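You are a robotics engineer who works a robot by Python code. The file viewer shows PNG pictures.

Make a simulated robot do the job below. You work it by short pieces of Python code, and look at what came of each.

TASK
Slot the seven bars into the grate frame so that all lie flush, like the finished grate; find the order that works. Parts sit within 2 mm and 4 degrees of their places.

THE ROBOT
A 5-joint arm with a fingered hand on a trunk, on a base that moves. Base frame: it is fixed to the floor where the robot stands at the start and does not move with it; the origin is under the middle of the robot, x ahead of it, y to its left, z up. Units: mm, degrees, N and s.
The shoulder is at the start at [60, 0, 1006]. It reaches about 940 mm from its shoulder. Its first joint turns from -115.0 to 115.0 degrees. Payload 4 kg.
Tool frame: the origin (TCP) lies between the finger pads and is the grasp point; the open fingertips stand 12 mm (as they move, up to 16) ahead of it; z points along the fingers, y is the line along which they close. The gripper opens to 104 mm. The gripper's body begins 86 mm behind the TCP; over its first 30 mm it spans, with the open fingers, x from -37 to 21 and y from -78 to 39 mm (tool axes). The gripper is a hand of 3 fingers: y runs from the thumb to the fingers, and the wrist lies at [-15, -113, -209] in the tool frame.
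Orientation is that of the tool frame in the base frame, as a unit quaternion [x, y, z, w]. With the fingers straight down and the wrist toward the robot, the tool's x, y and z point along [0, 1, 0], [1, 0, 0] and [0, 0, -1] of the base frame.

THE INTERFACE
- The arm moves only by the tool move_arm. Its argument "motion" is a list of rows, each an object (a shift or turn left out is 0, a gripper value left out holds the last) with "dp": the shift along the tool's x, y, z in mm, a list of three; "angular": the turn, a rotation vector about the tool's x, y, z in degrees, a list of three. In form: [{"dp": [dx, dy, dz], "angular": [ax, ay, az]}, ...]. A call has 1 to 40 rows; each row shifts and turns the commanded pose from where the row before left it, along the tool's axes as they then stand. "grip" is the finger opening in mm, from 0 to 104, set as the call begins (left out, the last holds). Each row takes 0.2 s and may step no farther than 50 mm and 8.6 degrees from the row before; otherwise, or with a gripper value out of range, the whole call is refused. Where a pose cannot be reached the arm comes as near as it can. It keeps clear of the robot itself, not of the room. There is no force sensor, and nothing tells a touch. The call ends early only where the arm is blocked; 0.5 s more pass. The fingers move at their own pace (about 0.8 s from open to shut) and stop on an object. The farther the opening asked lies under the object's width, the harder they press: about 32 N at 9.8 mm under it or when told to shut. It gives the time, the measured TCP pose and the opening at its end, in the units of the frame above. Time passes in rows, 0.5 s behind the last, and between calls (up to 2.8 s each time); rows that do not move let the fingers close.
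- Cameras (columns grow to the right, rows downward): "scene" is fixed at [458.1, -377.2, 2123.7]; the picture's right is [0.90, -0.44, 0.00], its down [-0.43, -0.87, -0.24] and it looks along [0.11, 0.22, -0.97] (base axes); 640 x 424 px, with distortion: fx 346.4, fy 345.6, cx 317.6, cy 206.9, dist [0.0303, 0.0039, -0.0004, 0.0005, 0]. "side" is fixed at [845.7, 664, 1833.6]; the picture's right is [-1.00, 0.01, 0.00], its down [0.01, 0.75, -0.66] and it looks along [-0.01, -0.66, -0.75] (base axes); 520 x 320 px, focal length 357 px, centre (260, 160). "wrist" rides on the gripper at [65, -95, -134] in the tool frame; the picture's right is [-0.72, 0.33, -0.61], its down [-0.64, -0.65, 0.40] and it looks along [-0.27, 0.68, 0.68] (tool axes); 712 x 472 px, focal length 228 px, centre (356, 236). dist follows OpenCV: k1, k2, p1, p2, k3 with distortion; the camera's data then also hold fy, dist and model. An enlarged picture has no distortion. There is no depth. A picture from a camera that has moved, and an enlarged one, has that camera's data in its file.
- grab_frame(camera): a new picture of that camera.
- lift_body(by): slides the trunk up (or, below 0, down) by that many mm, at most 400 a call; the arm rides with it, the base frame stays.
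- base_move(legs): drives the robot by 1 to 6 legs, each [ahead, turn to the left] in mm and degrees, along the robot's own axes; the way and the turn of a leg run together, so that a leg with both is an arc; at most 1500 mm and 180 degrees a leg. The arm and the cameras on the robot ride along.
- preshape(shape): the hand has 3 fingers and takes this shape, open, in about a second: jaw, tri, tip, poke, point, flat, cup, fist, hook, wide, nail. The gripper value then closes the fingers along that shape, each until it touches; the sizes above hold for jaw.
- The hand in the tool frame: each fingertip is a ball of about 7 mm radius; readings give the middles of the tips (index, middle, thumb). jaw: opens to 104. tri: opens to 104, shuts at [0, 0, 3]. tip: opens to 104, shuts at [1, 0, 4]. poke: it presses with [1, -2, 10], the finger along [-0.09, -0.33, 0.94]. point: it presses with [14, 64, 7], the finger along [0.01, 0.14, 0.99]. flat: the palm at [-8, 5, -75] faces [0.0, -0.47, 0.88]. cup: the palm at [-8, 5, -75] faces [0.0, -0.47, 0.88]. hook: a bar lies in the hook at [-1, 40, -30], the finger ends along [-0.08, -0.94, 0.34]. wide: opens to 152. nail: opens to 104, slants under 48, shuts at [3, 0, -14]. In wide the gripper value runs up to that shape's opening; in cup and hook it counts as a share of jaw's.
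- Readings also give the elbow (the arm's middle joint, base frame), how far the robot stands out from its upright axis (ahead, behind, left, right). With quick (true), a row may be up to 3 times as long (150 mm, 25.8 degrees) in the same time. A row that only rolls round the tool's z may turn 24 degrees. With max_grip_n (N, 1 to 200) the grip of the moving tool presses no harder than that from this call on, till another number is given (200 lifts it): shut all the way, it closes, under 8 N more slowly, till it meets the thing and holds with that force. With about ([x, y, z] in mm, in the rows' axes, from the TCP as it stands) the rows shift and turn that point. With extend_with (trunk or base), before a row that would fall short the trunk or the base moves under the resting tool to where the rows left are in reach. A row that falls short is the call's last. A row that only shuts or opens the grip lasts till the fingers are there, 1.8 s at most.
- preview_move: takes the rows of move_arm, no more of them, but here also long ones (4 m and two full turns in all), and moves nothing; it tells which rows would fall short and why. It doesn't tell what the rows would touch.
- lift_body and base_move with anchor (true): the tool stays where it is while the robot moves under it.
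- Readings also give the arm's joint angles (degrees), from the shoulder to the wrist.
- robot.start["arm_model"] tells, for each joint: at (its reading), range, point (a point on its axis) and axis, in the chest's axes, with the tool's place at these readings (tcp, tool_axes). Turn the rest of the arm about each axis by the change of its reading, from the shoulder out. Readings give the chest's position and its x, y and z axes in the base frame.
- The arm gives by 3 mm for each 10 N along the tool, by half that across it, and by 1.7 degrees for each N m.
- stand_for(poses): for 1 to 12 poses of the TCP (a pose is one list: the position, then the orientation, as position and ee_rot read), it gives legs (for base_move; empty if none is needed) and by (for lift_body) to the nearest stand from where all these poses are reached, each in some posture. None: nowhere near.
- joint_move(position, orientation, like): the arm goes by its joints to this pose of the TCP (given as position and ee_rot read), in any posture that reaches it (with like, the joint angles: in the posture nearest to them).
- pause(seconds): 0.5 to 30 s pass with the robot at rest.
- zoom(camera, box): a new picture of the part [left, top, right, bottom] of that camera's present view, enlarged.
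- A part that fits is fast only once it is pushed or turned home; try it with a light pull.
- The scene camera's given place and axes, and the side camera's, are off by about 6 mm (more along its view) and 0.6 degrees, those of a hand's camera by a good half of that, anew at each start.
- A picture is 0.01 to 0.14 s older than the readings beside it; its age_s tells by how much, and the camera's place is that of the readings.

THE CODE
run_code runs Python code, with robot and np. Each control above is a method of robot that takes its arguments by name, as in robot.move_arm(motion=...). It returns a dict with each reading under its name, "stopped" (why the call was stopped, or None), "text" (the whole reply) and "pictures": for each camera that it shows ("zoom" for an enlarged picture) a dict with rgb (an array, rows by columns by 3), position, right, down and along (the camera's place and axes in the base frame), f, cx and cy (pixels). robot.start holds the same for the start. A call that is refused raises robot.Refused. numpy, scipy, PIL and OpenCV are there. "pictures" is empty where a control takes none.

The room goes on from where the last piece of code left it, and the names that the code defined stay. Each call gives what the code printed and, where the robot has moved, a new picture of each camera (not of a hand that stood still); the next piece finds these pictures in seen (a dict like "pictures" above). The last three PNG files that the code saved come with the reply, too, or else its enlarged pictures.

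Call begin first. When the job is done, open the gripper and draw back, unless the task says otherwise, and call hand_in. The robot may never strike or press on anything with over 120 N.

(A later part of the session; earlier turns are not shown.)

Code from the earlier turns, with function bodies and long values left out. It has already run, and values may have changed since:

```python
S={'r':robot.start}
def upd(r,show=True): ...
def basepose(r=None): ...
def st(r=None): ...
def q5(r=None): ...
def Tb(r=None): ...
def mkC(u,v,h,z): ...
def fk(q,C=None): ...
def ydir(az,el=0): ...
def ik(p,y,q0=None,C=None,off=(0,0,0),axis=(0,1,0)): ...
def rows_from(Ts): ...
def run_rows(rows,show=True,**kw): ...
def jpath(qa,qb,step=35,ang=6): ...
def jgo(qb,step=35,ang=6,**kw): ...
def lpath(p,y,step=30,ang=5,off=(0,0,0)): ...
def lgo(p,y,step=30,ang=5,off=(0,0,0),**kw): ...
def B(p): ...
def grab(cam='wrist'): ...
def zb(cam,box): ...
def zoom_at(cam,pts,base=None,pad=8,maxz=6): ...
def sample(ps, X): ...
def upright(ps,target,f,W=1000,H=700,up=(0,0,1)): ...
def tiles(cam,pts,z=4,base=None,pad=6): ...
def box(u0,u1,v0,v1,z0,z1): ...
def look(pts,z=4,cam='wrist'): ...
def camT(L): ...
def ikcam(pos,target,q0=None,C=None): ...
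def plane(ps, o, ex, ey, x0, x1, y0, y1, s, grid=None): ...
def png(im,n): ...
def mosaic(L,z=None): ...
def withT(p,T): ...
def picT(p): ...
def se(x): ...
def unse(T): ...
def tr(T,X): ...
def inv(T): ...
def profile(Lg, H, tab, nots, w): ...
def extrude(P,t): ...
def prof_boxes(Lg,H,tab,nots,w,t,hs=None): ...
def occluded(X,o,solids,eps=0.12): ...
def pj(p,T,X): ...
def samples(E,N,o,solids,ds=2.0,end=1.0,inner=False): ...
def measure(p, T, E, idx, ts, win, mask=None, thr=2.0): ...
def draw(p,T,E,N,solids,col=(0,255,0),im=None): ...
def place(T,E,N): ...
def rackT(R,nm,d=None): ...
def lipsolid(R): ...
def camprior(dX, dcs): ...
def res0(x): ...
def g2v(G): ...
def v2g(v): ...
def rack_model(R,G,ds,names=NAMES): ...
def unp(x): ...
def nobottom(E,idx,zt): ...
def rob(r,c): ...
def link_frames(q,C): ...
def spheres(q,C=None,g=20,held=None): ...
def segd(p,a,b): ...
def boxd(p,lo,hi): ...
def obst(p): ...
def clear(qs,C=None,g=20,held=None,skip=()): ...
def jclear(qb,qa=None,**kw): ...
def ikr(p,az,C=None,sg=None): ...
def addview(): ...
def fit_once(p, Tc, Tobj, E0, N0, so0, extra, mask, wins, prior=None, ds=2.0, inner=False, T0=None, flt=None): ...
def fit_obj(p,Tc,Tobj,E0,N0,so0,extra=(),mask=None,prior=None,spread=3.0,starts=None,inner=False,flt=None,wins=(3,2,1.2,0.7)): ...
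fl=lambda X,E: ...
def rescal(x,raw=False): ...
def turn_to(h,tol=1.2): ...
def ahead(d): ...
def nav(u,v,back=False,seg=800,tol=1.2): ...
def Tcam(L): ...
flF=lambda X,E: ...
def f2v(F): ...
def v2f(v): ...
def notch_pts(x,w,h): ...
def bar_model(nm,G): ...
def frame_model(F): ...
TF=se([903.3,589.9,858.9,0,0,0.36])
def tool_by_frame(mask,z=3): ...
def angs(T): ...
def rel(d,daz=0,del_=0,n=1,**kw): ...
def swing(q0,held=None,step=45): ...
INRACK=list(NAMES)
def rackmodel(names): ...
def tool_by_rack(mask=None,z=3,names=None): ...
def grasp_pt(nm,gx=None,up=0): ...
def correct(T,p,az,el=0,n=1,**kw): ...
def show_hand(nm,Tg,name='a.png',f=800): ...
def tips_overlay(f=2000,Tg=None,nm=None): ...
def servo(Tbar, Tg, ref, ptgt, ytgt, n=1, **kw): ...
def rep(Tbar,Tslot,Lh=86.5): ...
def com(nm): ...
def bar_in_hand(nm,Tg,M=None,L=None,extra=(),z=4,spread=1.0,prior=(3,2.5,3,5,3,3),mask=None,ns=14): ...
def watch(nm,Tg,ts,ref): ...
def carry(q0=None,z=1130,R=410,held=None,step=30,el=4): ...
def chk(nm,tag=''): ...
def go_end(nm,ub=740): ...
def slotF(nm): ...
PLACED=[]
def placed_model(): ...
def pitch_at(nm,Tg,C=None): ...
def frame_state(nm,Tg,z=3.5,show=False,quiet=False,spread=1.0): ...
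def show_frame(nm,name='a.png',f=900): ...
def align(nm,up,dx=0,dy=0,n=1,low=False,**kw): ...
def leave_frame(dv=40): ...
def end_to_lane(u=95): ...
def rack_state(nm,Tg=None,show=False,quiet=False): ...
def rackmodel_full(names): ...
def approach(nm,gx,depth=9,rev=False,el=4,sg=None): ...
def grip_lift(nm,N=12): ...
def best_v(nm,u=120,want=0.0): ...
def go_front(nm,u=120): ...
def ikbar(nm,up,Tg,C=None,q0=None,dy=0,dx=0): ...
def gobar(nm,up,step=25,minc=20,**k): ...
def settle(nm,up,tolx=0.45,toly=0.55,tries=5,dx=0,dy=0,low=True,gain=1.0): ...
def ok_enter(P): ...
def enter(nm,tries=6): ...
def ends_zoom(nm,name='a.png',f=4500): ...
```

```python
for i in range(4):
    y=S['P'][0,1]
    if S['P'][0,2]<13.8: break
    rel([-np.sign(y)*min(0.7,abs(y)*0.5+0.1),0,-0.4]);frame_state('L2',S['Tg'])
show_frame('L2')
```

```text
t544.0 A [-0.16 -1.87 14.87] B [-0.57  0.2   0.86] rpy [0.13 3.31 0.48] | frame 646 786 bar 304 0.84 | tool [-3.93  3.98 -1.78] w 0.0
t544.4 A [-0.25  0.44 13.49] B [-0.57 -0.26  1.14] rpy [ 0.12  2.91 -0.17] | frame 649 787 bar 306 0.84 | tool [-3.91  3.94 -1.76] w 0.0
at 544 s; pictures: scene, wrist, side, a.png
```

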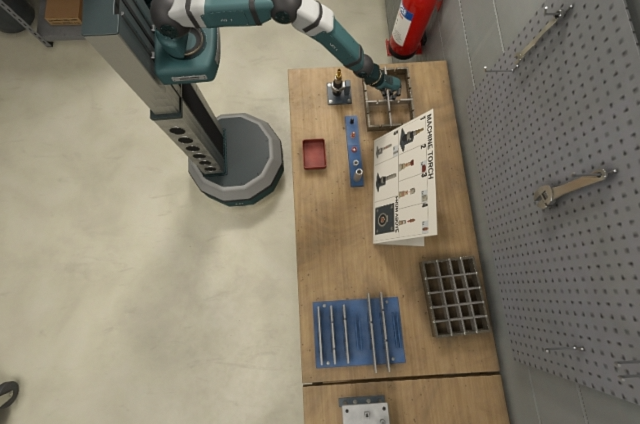

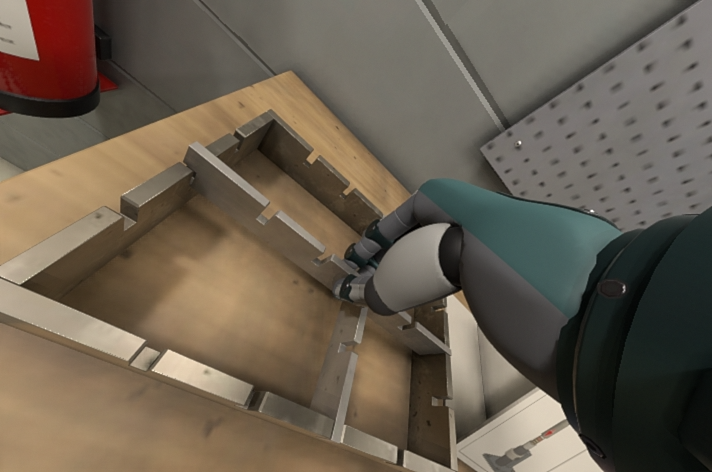

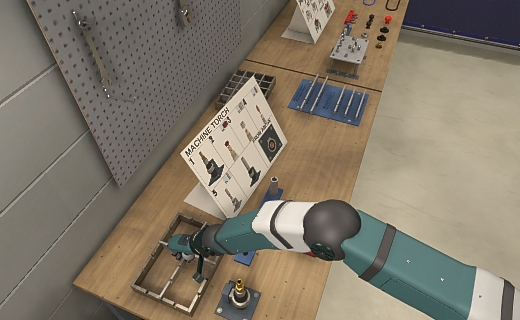

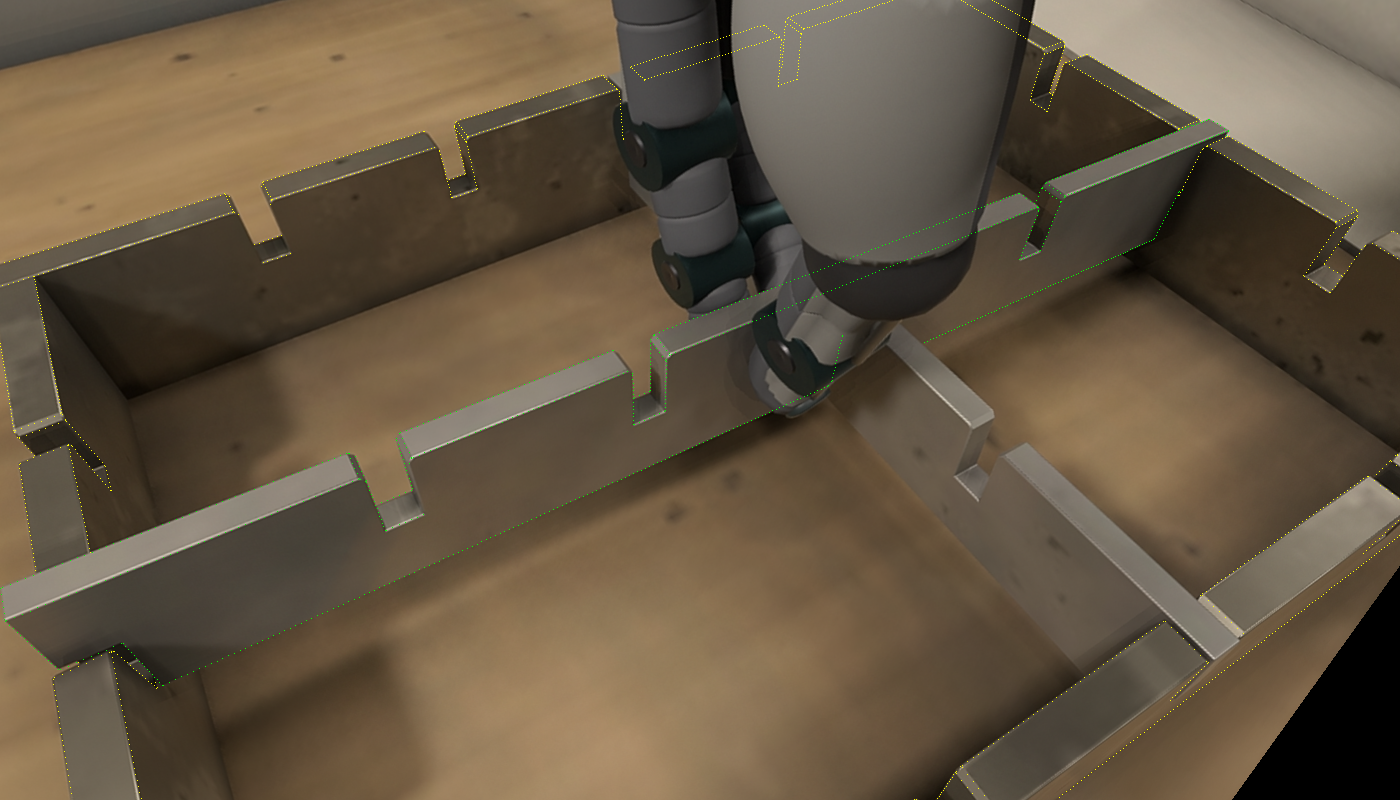

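```python
def release_check(nm,g=18):
    Tb_=S['Tt']@S['Tg'];upd(robot.move_arm(motion=[{},{}],grip=g),False)
    rel([0,0,38],n=2);Tn=se([0,0,38,0,0,0])@S['Tt']
    frame_state(nm,inv(Tn)@TF@slotF(nm))
    if S['q'][1]<0.55: frame_state(nm,inv(Tn)@Tb_,spread=2)
rel([0,0,-4],n=2);frame_state('L2',S['Tg']@se([0,0,0,0,-1.5,0]))
rel([0,0,-3],n=2);frame_state('L2',S['Tg']@se([0,0,0,0,-1.2,0]))
if S['P'][:,2].max()<6: release_check('L2')
show_frame('L2')
```

```text
t545.3 A [0.04 0.5  9.85] B [-0.16  0.18  0.16] rpy [ 0.18  2.29 -0.08] | frame 641 776 bar 309 0.86 | tool [-3.86  4.04 -1.84] w 0.0
t545.9 A [-0.03  0.55  7.54] B [-0.14  0.2   0.22] rpy [ 0.28  1.73 -0.09] | frame 643 779 bar 292 0.82 | tool [-3.79  4.19 -1.88] w 0.0
at 546 s; pictures: scene, wrist, side, a.png
```

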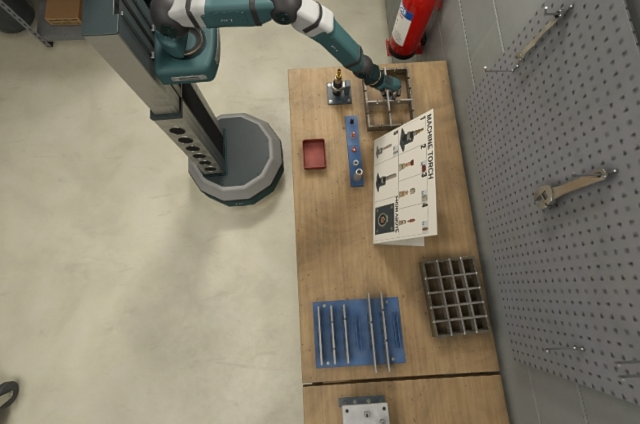

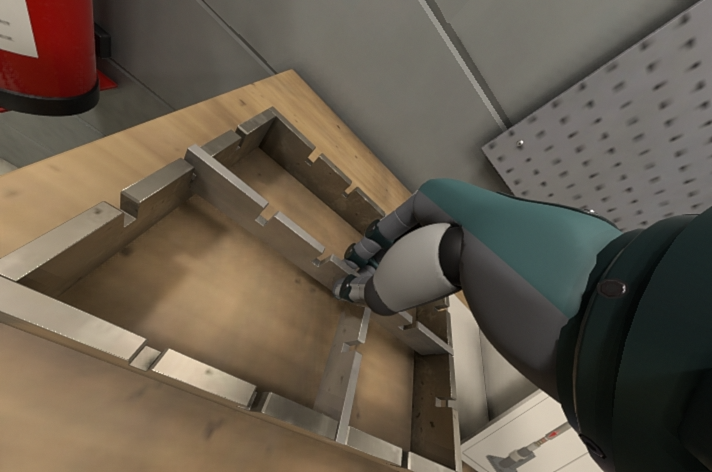

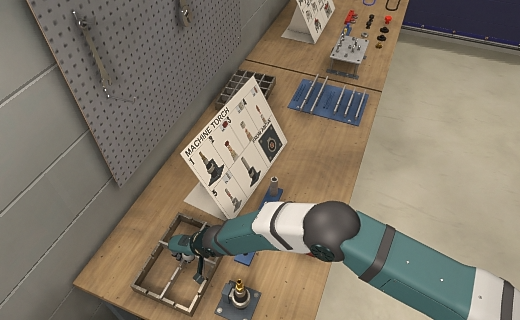

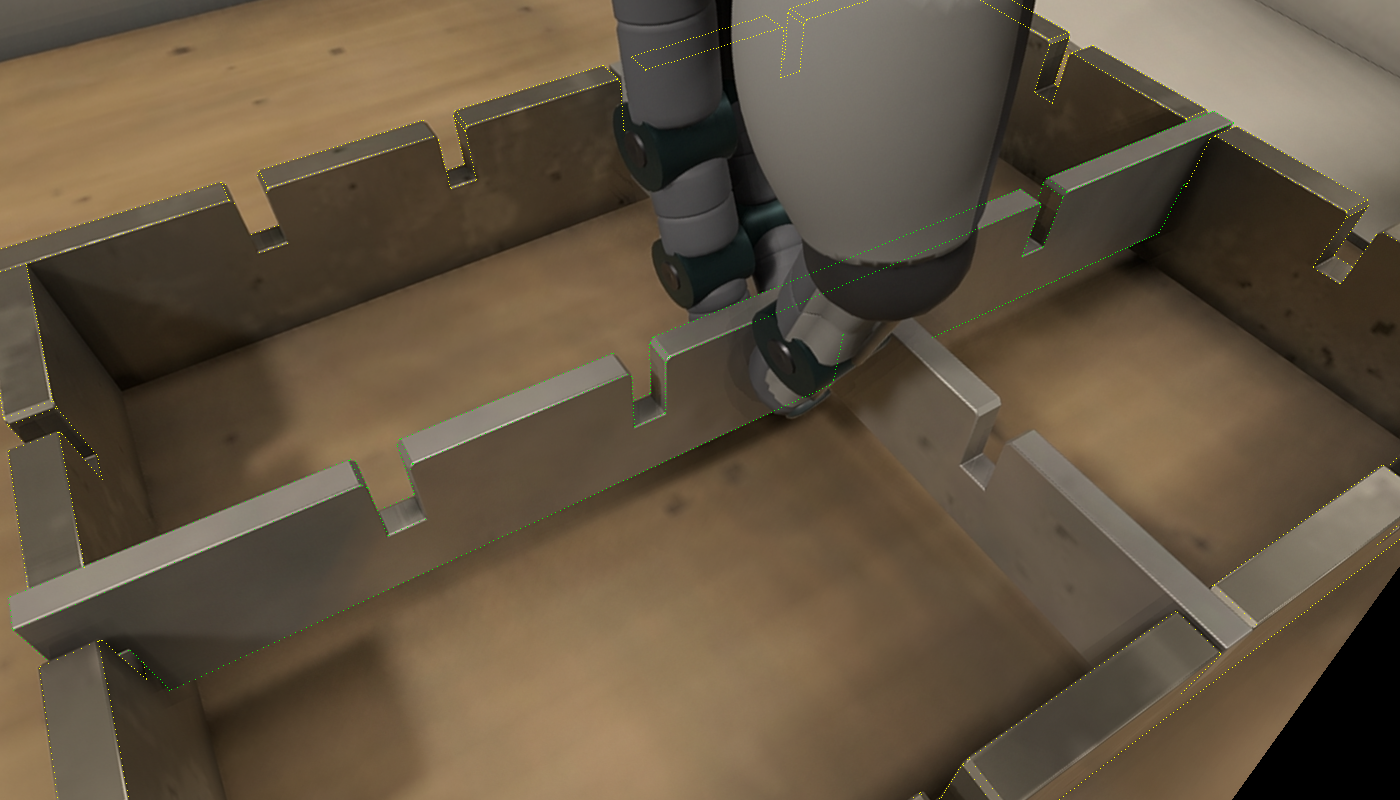

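```python
rel([0,0,2]);release_check('L2');show_frame('L2')
```

```text
t548.8 A [ 0.28 -0.33  0.21] B [ 0.28 -0.38 -0.33] rpy [ 0.    0.13 -0.01] | frame 649 787 bar 373 0.92 | tool [-3.89  3.84 -1.64] w 18.9
at 549 s; pictures: scene, wrist, side, a.png
```

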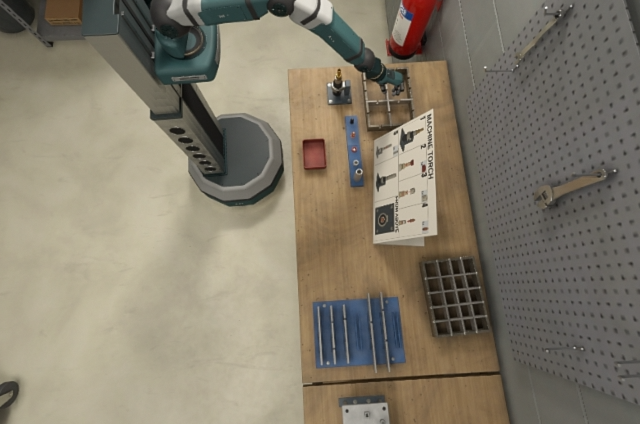

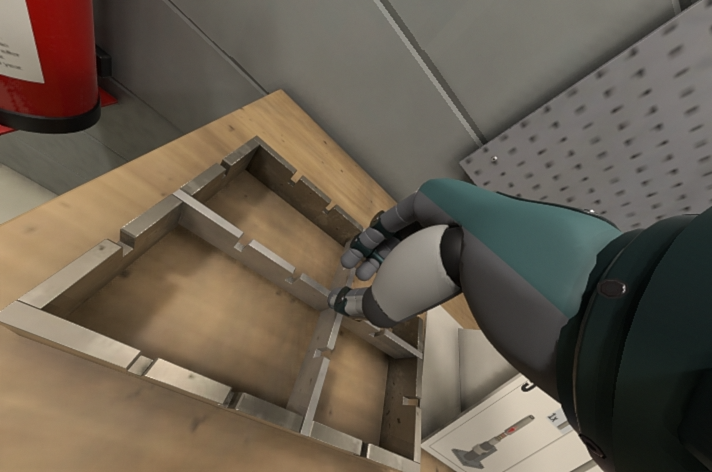

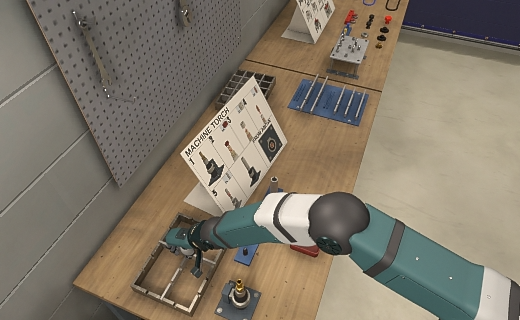

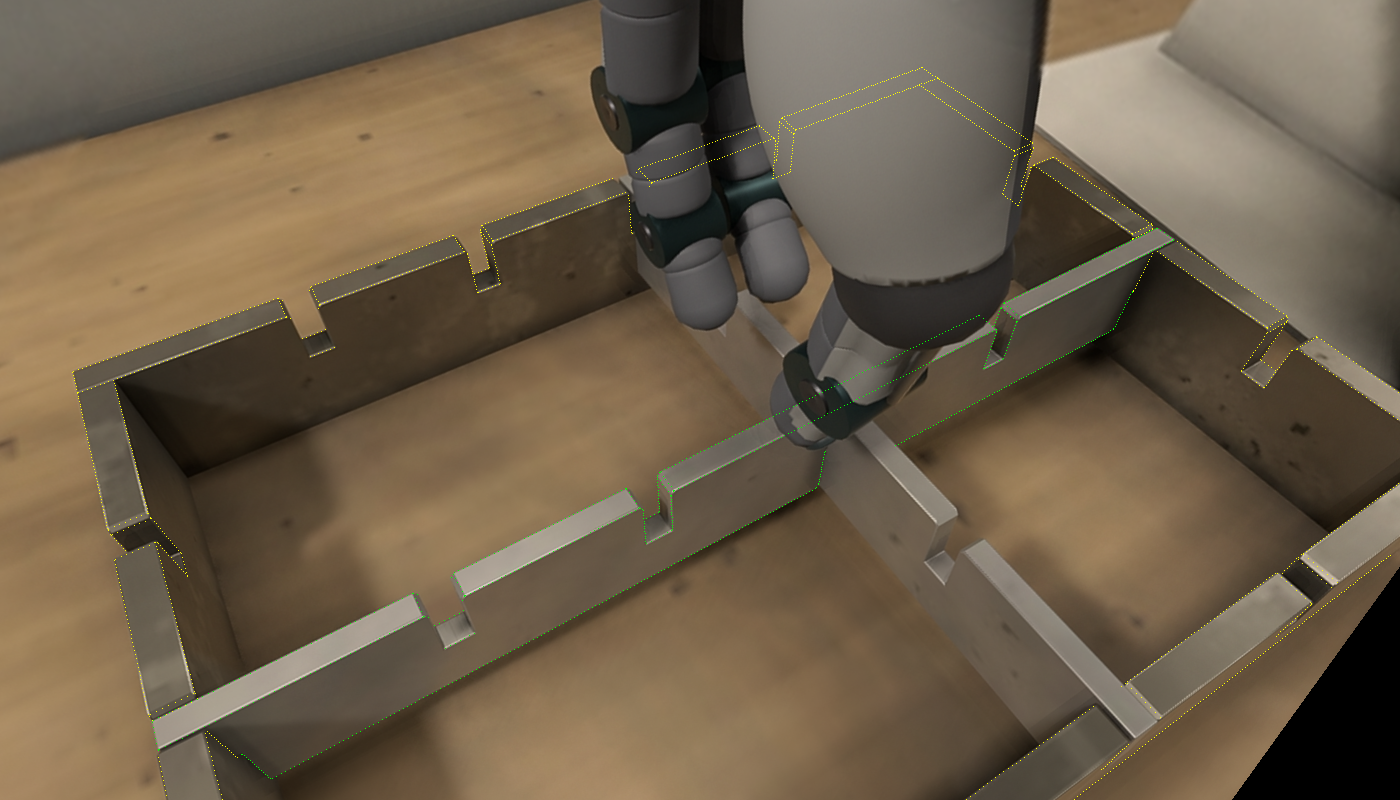

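```python
PLACED.append('L2')
def leave_front():
    T=fk(q5());a=angs(T);p=T[:3,3].copy();p[2]=1080;lgo(p,ydir(a[0],a[1]),show=False);carry(0)
leave_front()
turn_to(-90,3);nav(110,-400,seg=600);turn_to(0,2);st()
approach('S1',-0.8,8.2)
```

```text
at [114.09 111.54 -90.91]
  at [ 103.95 -394.87  -91.36]
t 569.0 stop None tcp [ 574.41 -388.87 1129.8 ] yaz 1.20 yel 3.87 xel -1.65 grip 18.9 base [ 103.41 -394.88   -0.47] cz 1249.1 q [0.4, 0.0, 142.3, -3.2, -2.6]
[ -8.49  40.56 132.46 -34.45   9.62] 1.9153545026339458e-11 [0.34 4.   6.35] {'bench': (99, 'hand1'), 'next': (156, 'hand1'), 'grate': (286, 'hand3'), 'sign': (342, 'hand3')}
t572.5 tcp in bar [-1.73  2.52 28.75] [0.42 3.89 6.19] | A [-0.02 -0.17 -0.24] B [-0.02  0.    0.05] rpy [-0.   -0.09  0.06] | rack 577 657 bar 188 0.87 w 20.6
t573.6 tcp in bar [-1.38 -0.18 -3.51] [0.12 3.92 6.4 ] | A [-0.05 -0.21 -0.2 ] B [-0.05 -0.2  -0.25] rpy [0.02 0.01 0.  ] | rack 580 664 bar 178 0.89 w 20.6
t574.3 tcp in bar [-0.85  0.52 -7.95] [0.13 3.91 6.36] | A [-0.04 -0.18 -0.05] B [-0.05 -0.22 -0.33] rpy [ 0.    0.09 -0.01] | rack 554 666 bar 179 0.9 w 20.6
err [-0.32 -0.06  0.06]
at 574 s; pictures: scene, wrist, side, a.png
```

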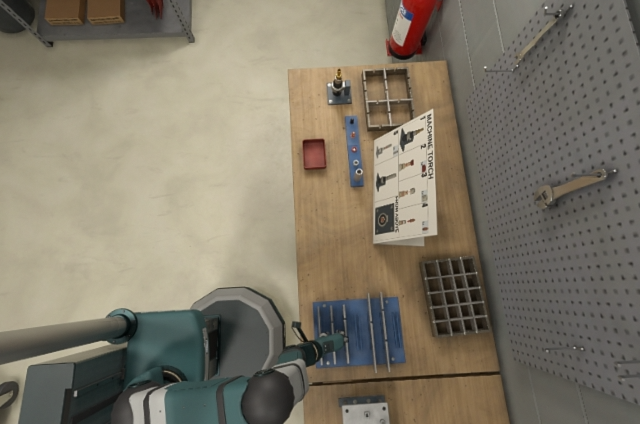

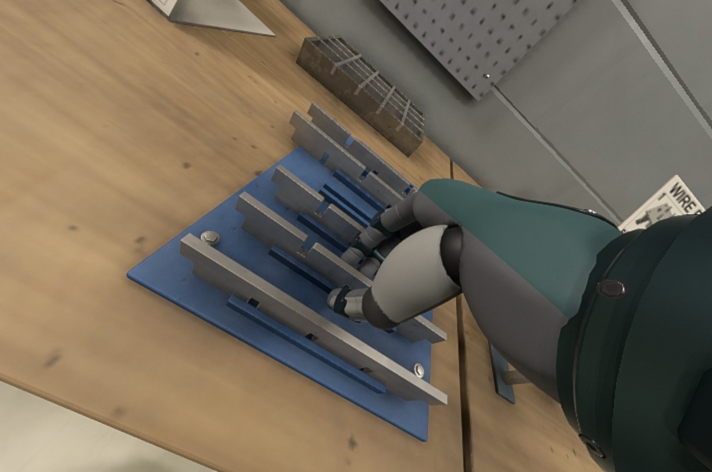

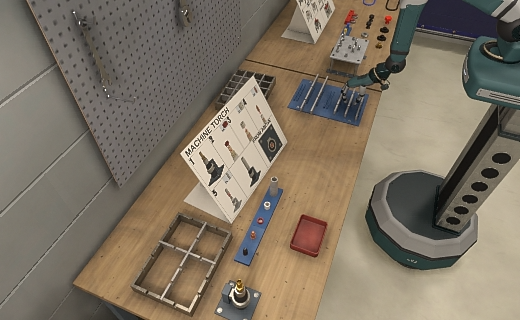

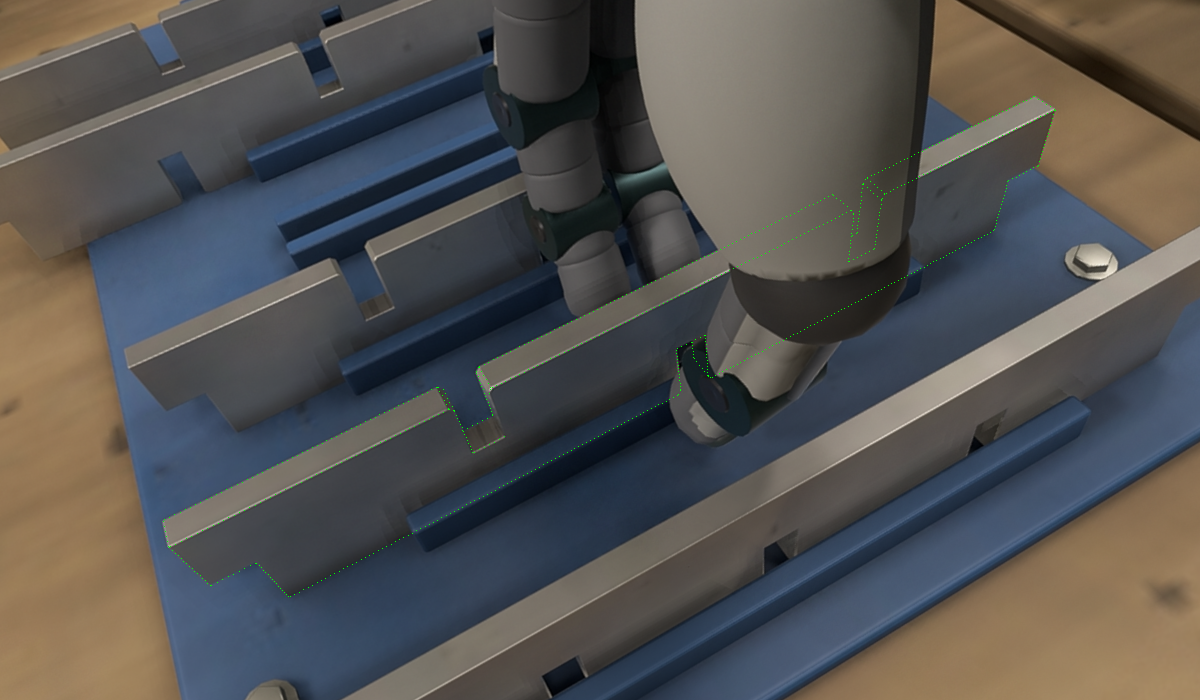

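```python
def grip_lift(nm,N=12):
    upd(robot.move_arm(motion=[{}]*6,grip=0,max_grip_n=N),False);rack_state(nm,S['Tg']);S['Tg0']=S['Tg'].copy();print(S['r']['fingertips'])
    rel([0,0,6],n=2);rack_state(nm,S['Tg'])
    if unse(inv(S['Tg0'])@S['Tg'])[2]<-2: print('slides');return False
    rel([0,0,10],n=2);rack_state(nm,S['Tg']);return True
if grip_lift('S1'):
    S['Tg']=watch('S1',S['Tg'],[2,3,5],S['Tg0'])
show_hand('S1',S['Tg'],f=900)
```

```text
t576.6 tcp in bar [-0.19 -0.35 -8.04] [0.19 3.94 6.35] | A [-0.35  0.98  0.05] B [-0.37 -1.51 -0.31] rpy [-1.43  0.13 -0.83] | rack 553 661 bar 182 0.9 w 2.3
[[4.4, 6.6, 4.0], [-10.5, 6.6, 3.4], [0.0, -7.2, 3.3]]
t577.3 tcp in bar [-0.05 -0.43 -8.  ] [0.2  3.89 6.47] | A [0.14 0.76 3.58] B [ 0.12 -0.44  5.77] rpy [-2.07 -0.72 -0.41] | rack 577 662 bar 188 0.93 w 2.2
t578.2 tcp in bar [ 0.1  -0.4  -8.07] [0.2  3.82 6.49] | A [ 0.21  2.79 15.48] B [ 0.19  0.1  16.57] rpy [-1.06 -0.35 -0.9 ] | rack 570 657 bar 227 0.91 w 2.6
580.2 [-0.25  0.28 -0.08  0.13 -0.8  -0.17] 0.92 2.2 [[4.4, 6.6, 4.0], [-10.2, 6.6, 3.7], [-0.9, -9.3, 3.1]]
583.2 [ 0.34  0.43 -0.14  0.21  1.18 -0.53] 0.92 1.7 [[6.4, 6.6, 4.4], [-10.9, 6.7, 2.3], [-0.9, -9.3, 3.1]]
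588.2 [ 0.35  0.41 -0.17  0.22  1.19 -0.54] 0.92 1.7 [[6.4, 6.6, 4.4], [-10.9, 6.7, 2.3], [-0.9, -9.3, 3.1]]
at 588 s; pictures: scene, wrist, side, a.png
```

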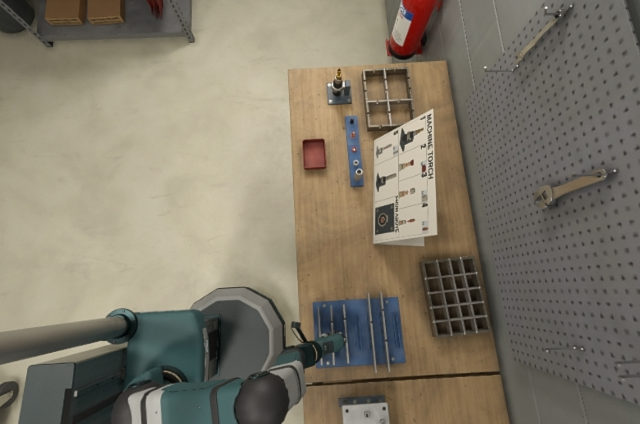

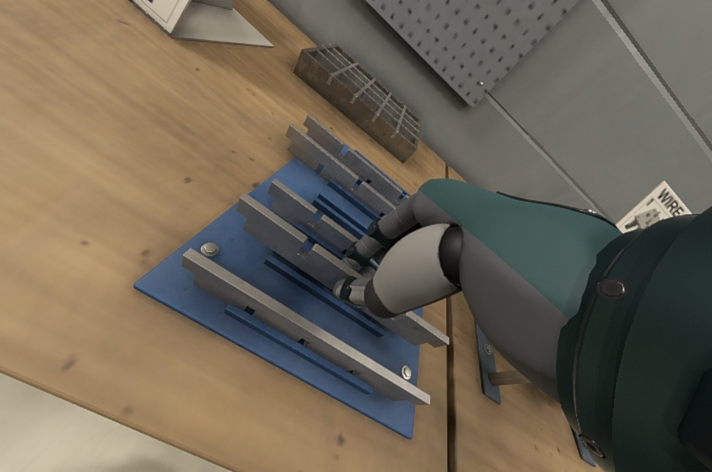

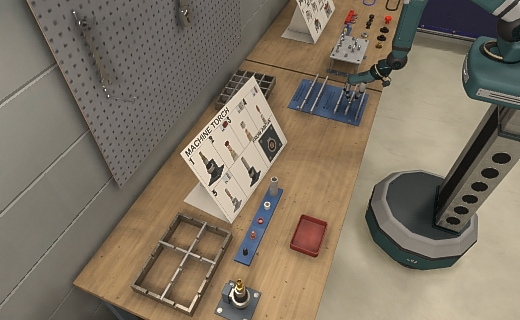

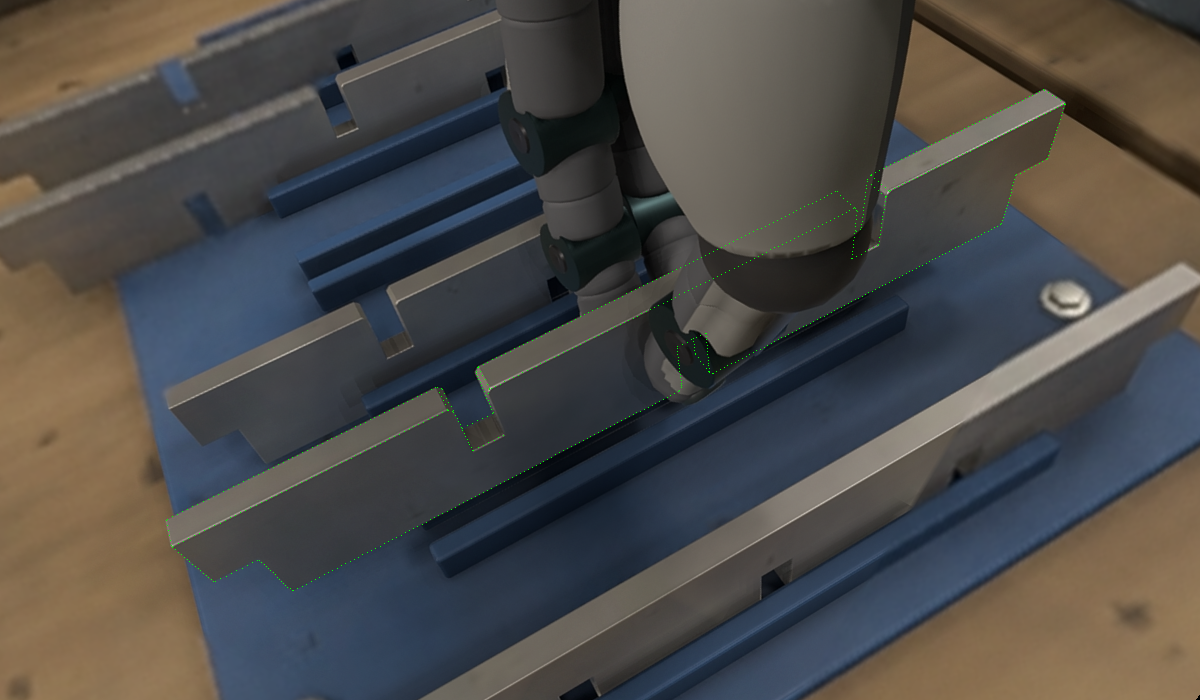

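```python
INRACK.remove('S1')
def best_u(nm,v=1175,h=0,want=0.0):
    us=np.array([690,740,790.]);q0=[85,50,105,-15,8]
    ps=[]
    for u in us:
        C=mkC(u,v,h,1250);q,e=ikbar(nm,30,S['Tg'],C,q0);ps.append(unse(inv(TF@slotF(nm))@fk(q,C)@S['Tg'])[4])
    return float(np.polyval(np.polyfit(ps,us,1),want))
def go_end(nm):
    turn_to(90,2);swing(30,held=95,step=30)
    nav(90,1175,seg=850,tol=1.5);chk(nm,'corner')
    turn_to(0,1.2);swing(86,held=95,step=30);chk(nm,'swung')
    u=min(best_u(nm),790);print('aim u',u)
    nav(u,1175,seg=900,tol=1.5);chk(nm,'stand');st();b=basepose();print('best u',best_u(nm,b[1],b[2]))
rel([0,0,70],n=5);carry(0,held=95);chk('S1','carry')
go_end('S1')
```

```text
carry 591.6 hold [ 0.39  0.59 -0.03  0.41  1.85 -1.14] 0.88 1.8
  at [ 95.85 405.05  90.82]
  at [  81.71 1192.85   91.07]
corner 606.8 hold [ 0.34  1.19 -0.54 -2.58  0.37  0.15] 0.91 0.4
swung 615.0 hold [ 0.97  0.43 -0.8  -1.95  1.18 -1.84] 0.92 0.1
aim u 703.4184172149462
  at [ 712.44 1168.57   -2.5 ]
stand 619.4 hold [ 0.72  0.64 -0.49 -1.03  0.93 -3.  ] 0.9 0.9
t 619.4 stop None tcp [ 804.51  759.2  1130.7 ] yaz -96.15 yel 4.45 xel 6.12 grip 0.9 base [ 712.44 1168.57   -2.5 ] cz 1249.2 q [86.1, -0.6, 144.1, -5.4, 9.5]
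best u 700.1606065079798
at 619 s; pictures: scene, wrist, side, 1531_zoom.png, 1532_zoom.png, 1533_zoom.png
```

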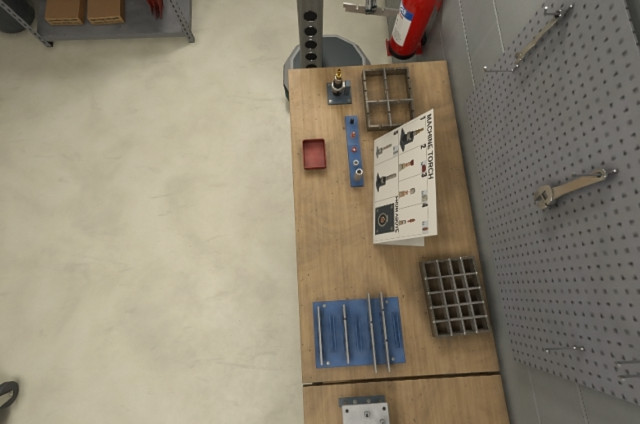

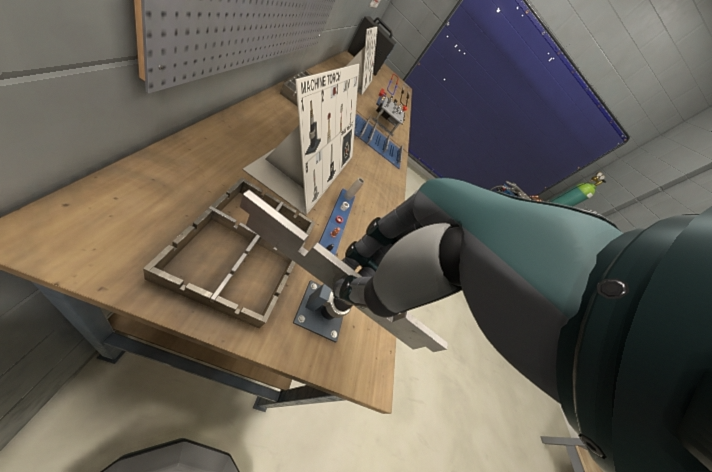

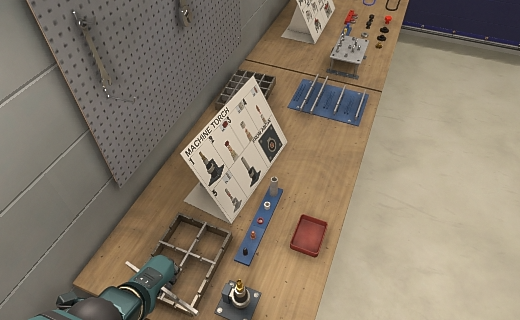

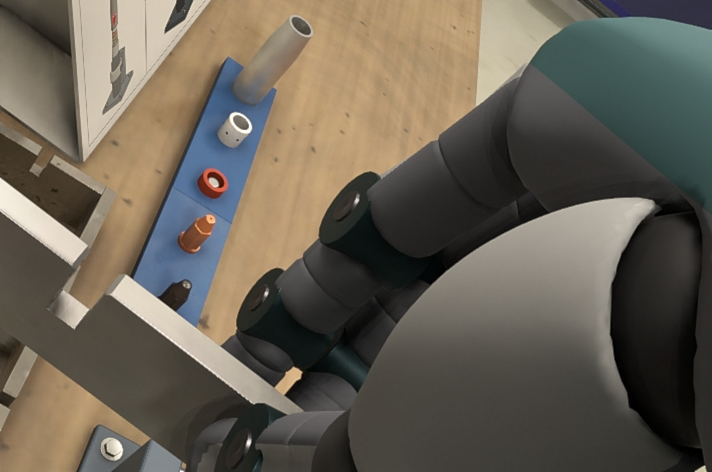

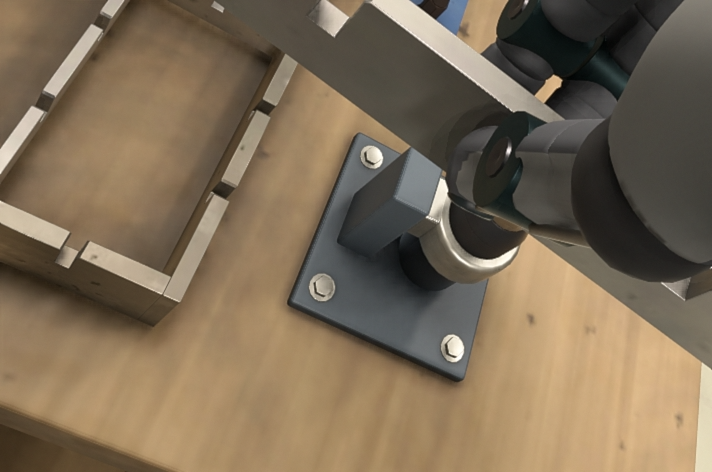

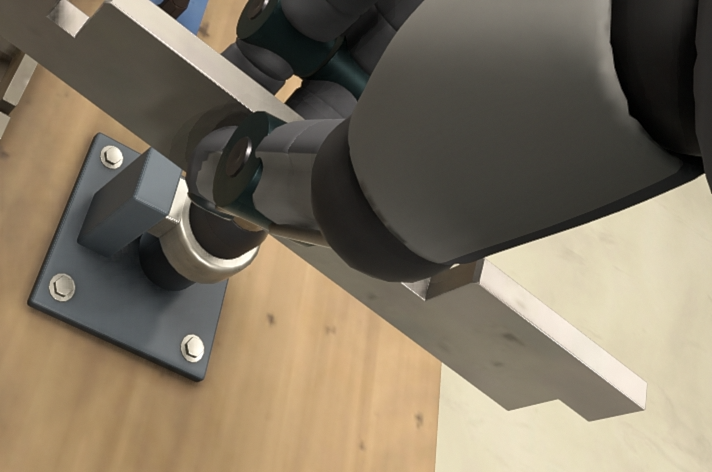

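```python
gobar('S1',220);gobar('S1',130);upd(robot.move_arm(motion=[{}]*4,max_grip_n=8),False);chk('S1')
gobar('S1',65,step=20,minc=15);frame_state('S1',S['Tg'],show=True);b=basepose();print('best u',best_u('S1',b[1],b[2]),b)
```

```text
220 [ 75.23  22.41 123.81  -5.16  10.35] 0.0 {'torch': (106, 'bar'), 'wall': (172, 'bar'), 'parts': (194, 'bar'), 'sign': (206, 'hand3')}
130 [ 75.26  36.09 122.78 -17.83  10.36] 0.0 {'torch': (59, 'bar'), 'bench': (118, 'bar'), 'parts': (136, 'bar'), 'wall': (172, 'bar')}
 624.2 hold [ 0.84  0.11 -0.87  0.23  1.72 -3.46] 0.93 1.0
65 [ 75.18  46.81 120.25 -27.21   9.85] 0.0 {'torch': (50, 'bar'), 'bench': (53, 'bar'), 'parts': (118, 'bar'), 'wall': (171, 'bar')}
t625.4 A [-0.97  0.48 68.33] B [-1.19 -0.66 59.6 ] rpy [-0.5   2.89 -0.37] | frame 447 532 bar 235 0.91 | tool [-85.77   2.51   6.39] w 0.9
best u 673.4959394519846 [ 712.07 1169.17   -2.46]
at 625 s; pictures: scene, wrist, side, a.png
```

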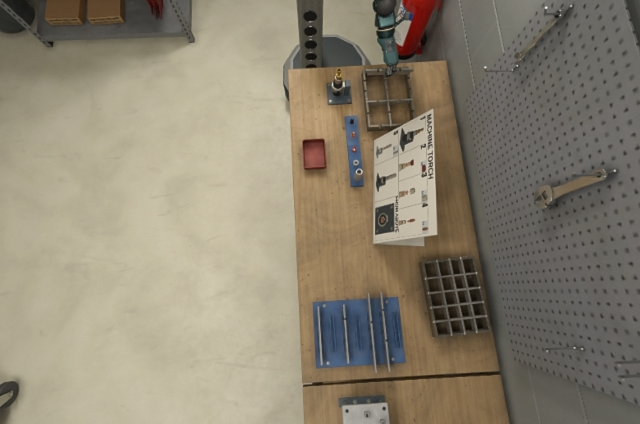

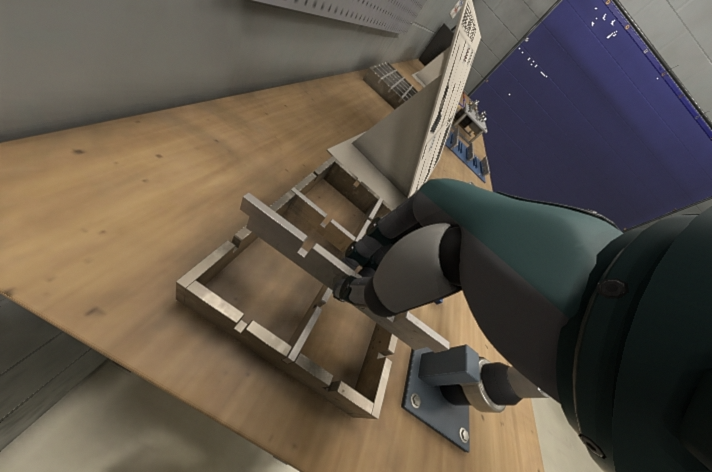

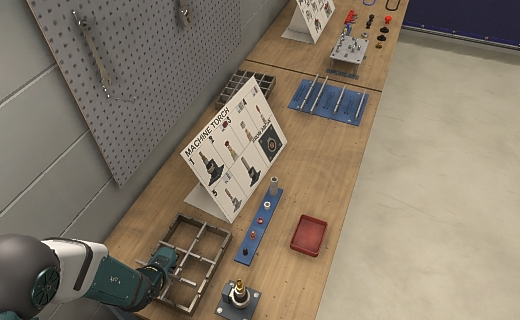

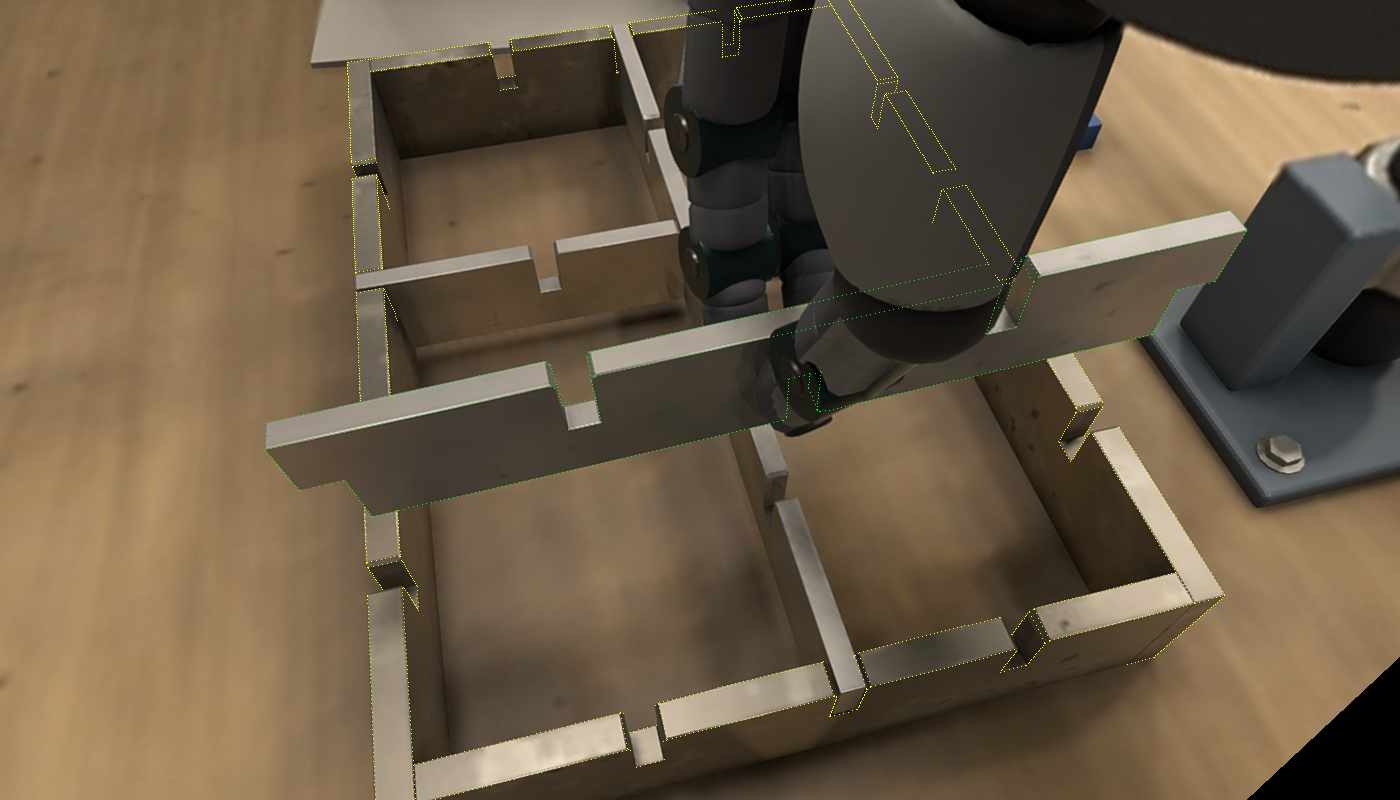

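```python
print(enter('S1'));show_frame('S1')
```

```text
t626.3 A [ 0.55 -0.2  40.43] B [ 0.32 -0.86 31.5 ] rpy [-0.06  2.96 -0.22] | frame 493 579 bar 239 0.92 | tool [-85.57   2.03   6.31] w 0.9
t626.6 A [ 0.45  0.58 41.57] B [ 0.19  0.45 32.12] rpy [-0.04  3.13 -0.04] | frame 479 556 bar 235 0.91 | tool [-85.43   1.98   6.25] w 0.9
t627.4 A [ 0.5  -0.48 28.08] B [ 0.24 -0.35 18.54] rpy [0.06 3.16 0.04] | frame 497 582 bar 233 0.9 | tool [-85.46   1.91   6.2 ] w 0.9
True
at 627 s; pictures: scene, wrist, side, a.png
```

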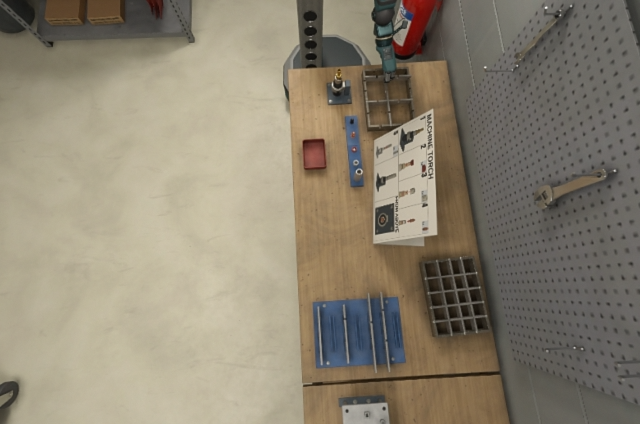

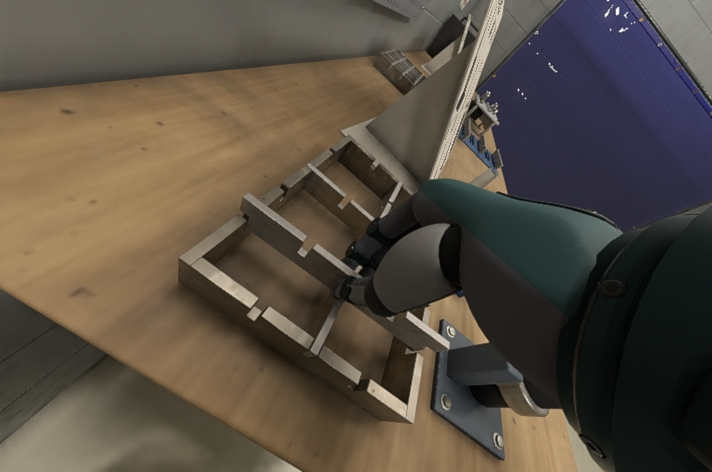

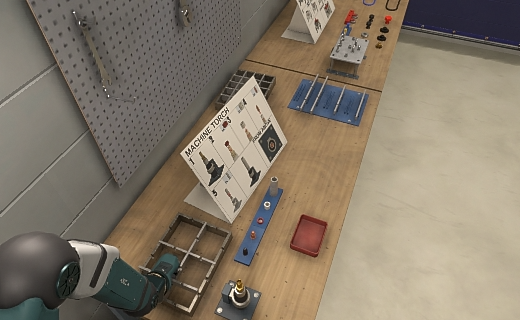

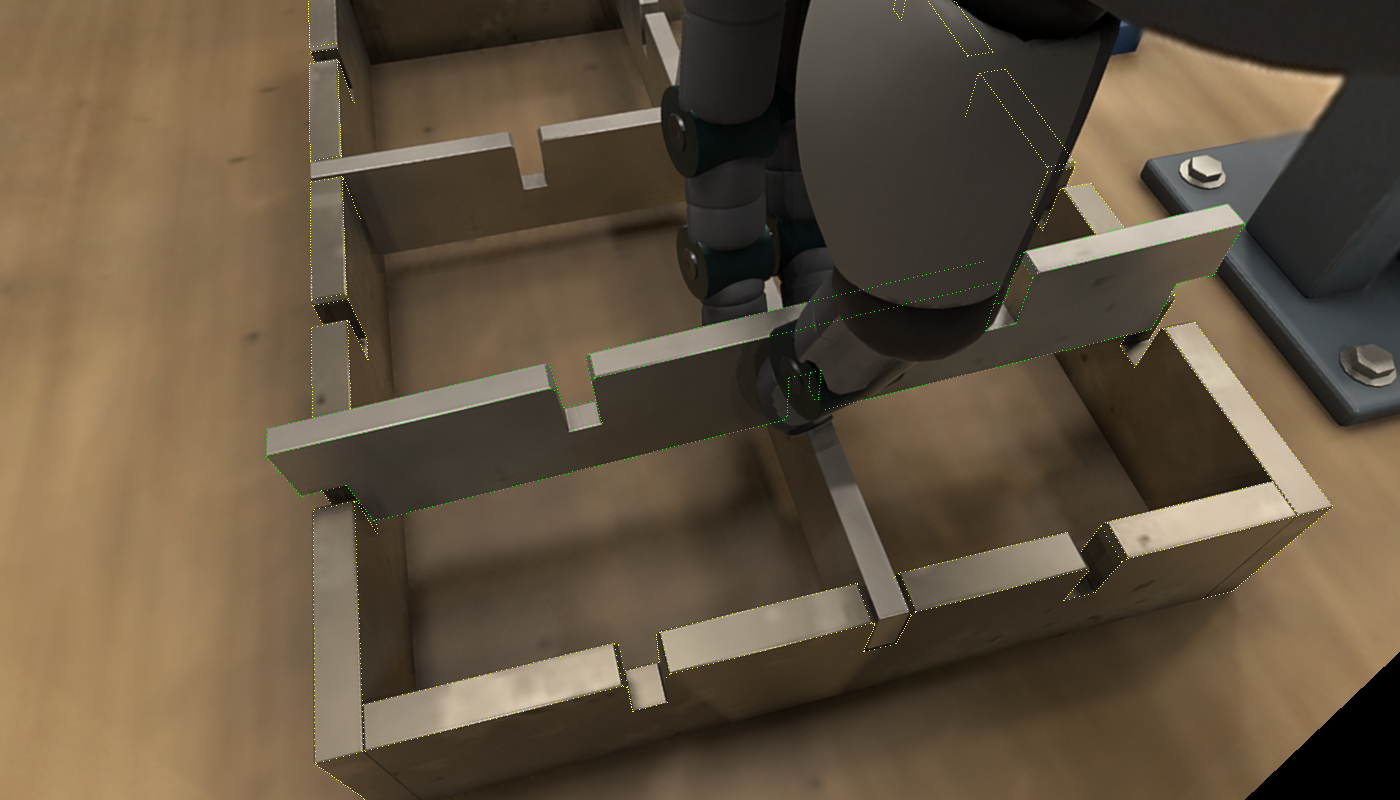

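```python
print(inv(S['Tg'])[:3,3])
align('S1',17.8,dx=-0.05,dy=-0.1,n=1);frame_state('S1',S['Tg']);ends_zoom('S1')
```

```text
[-0.94 -0.72 -6.9 ]
t627.8 A [-0.7  -0.21 24.37] B [-0.99 -0.41 14.47] rpy [ 0.17  3.28 -0.07] | frame 486 562 bar 227 0.88 | tool [-85.5    1.94   6.19] w 0.9
at 628 s; pictures: scene, wrist, side, a.png
```

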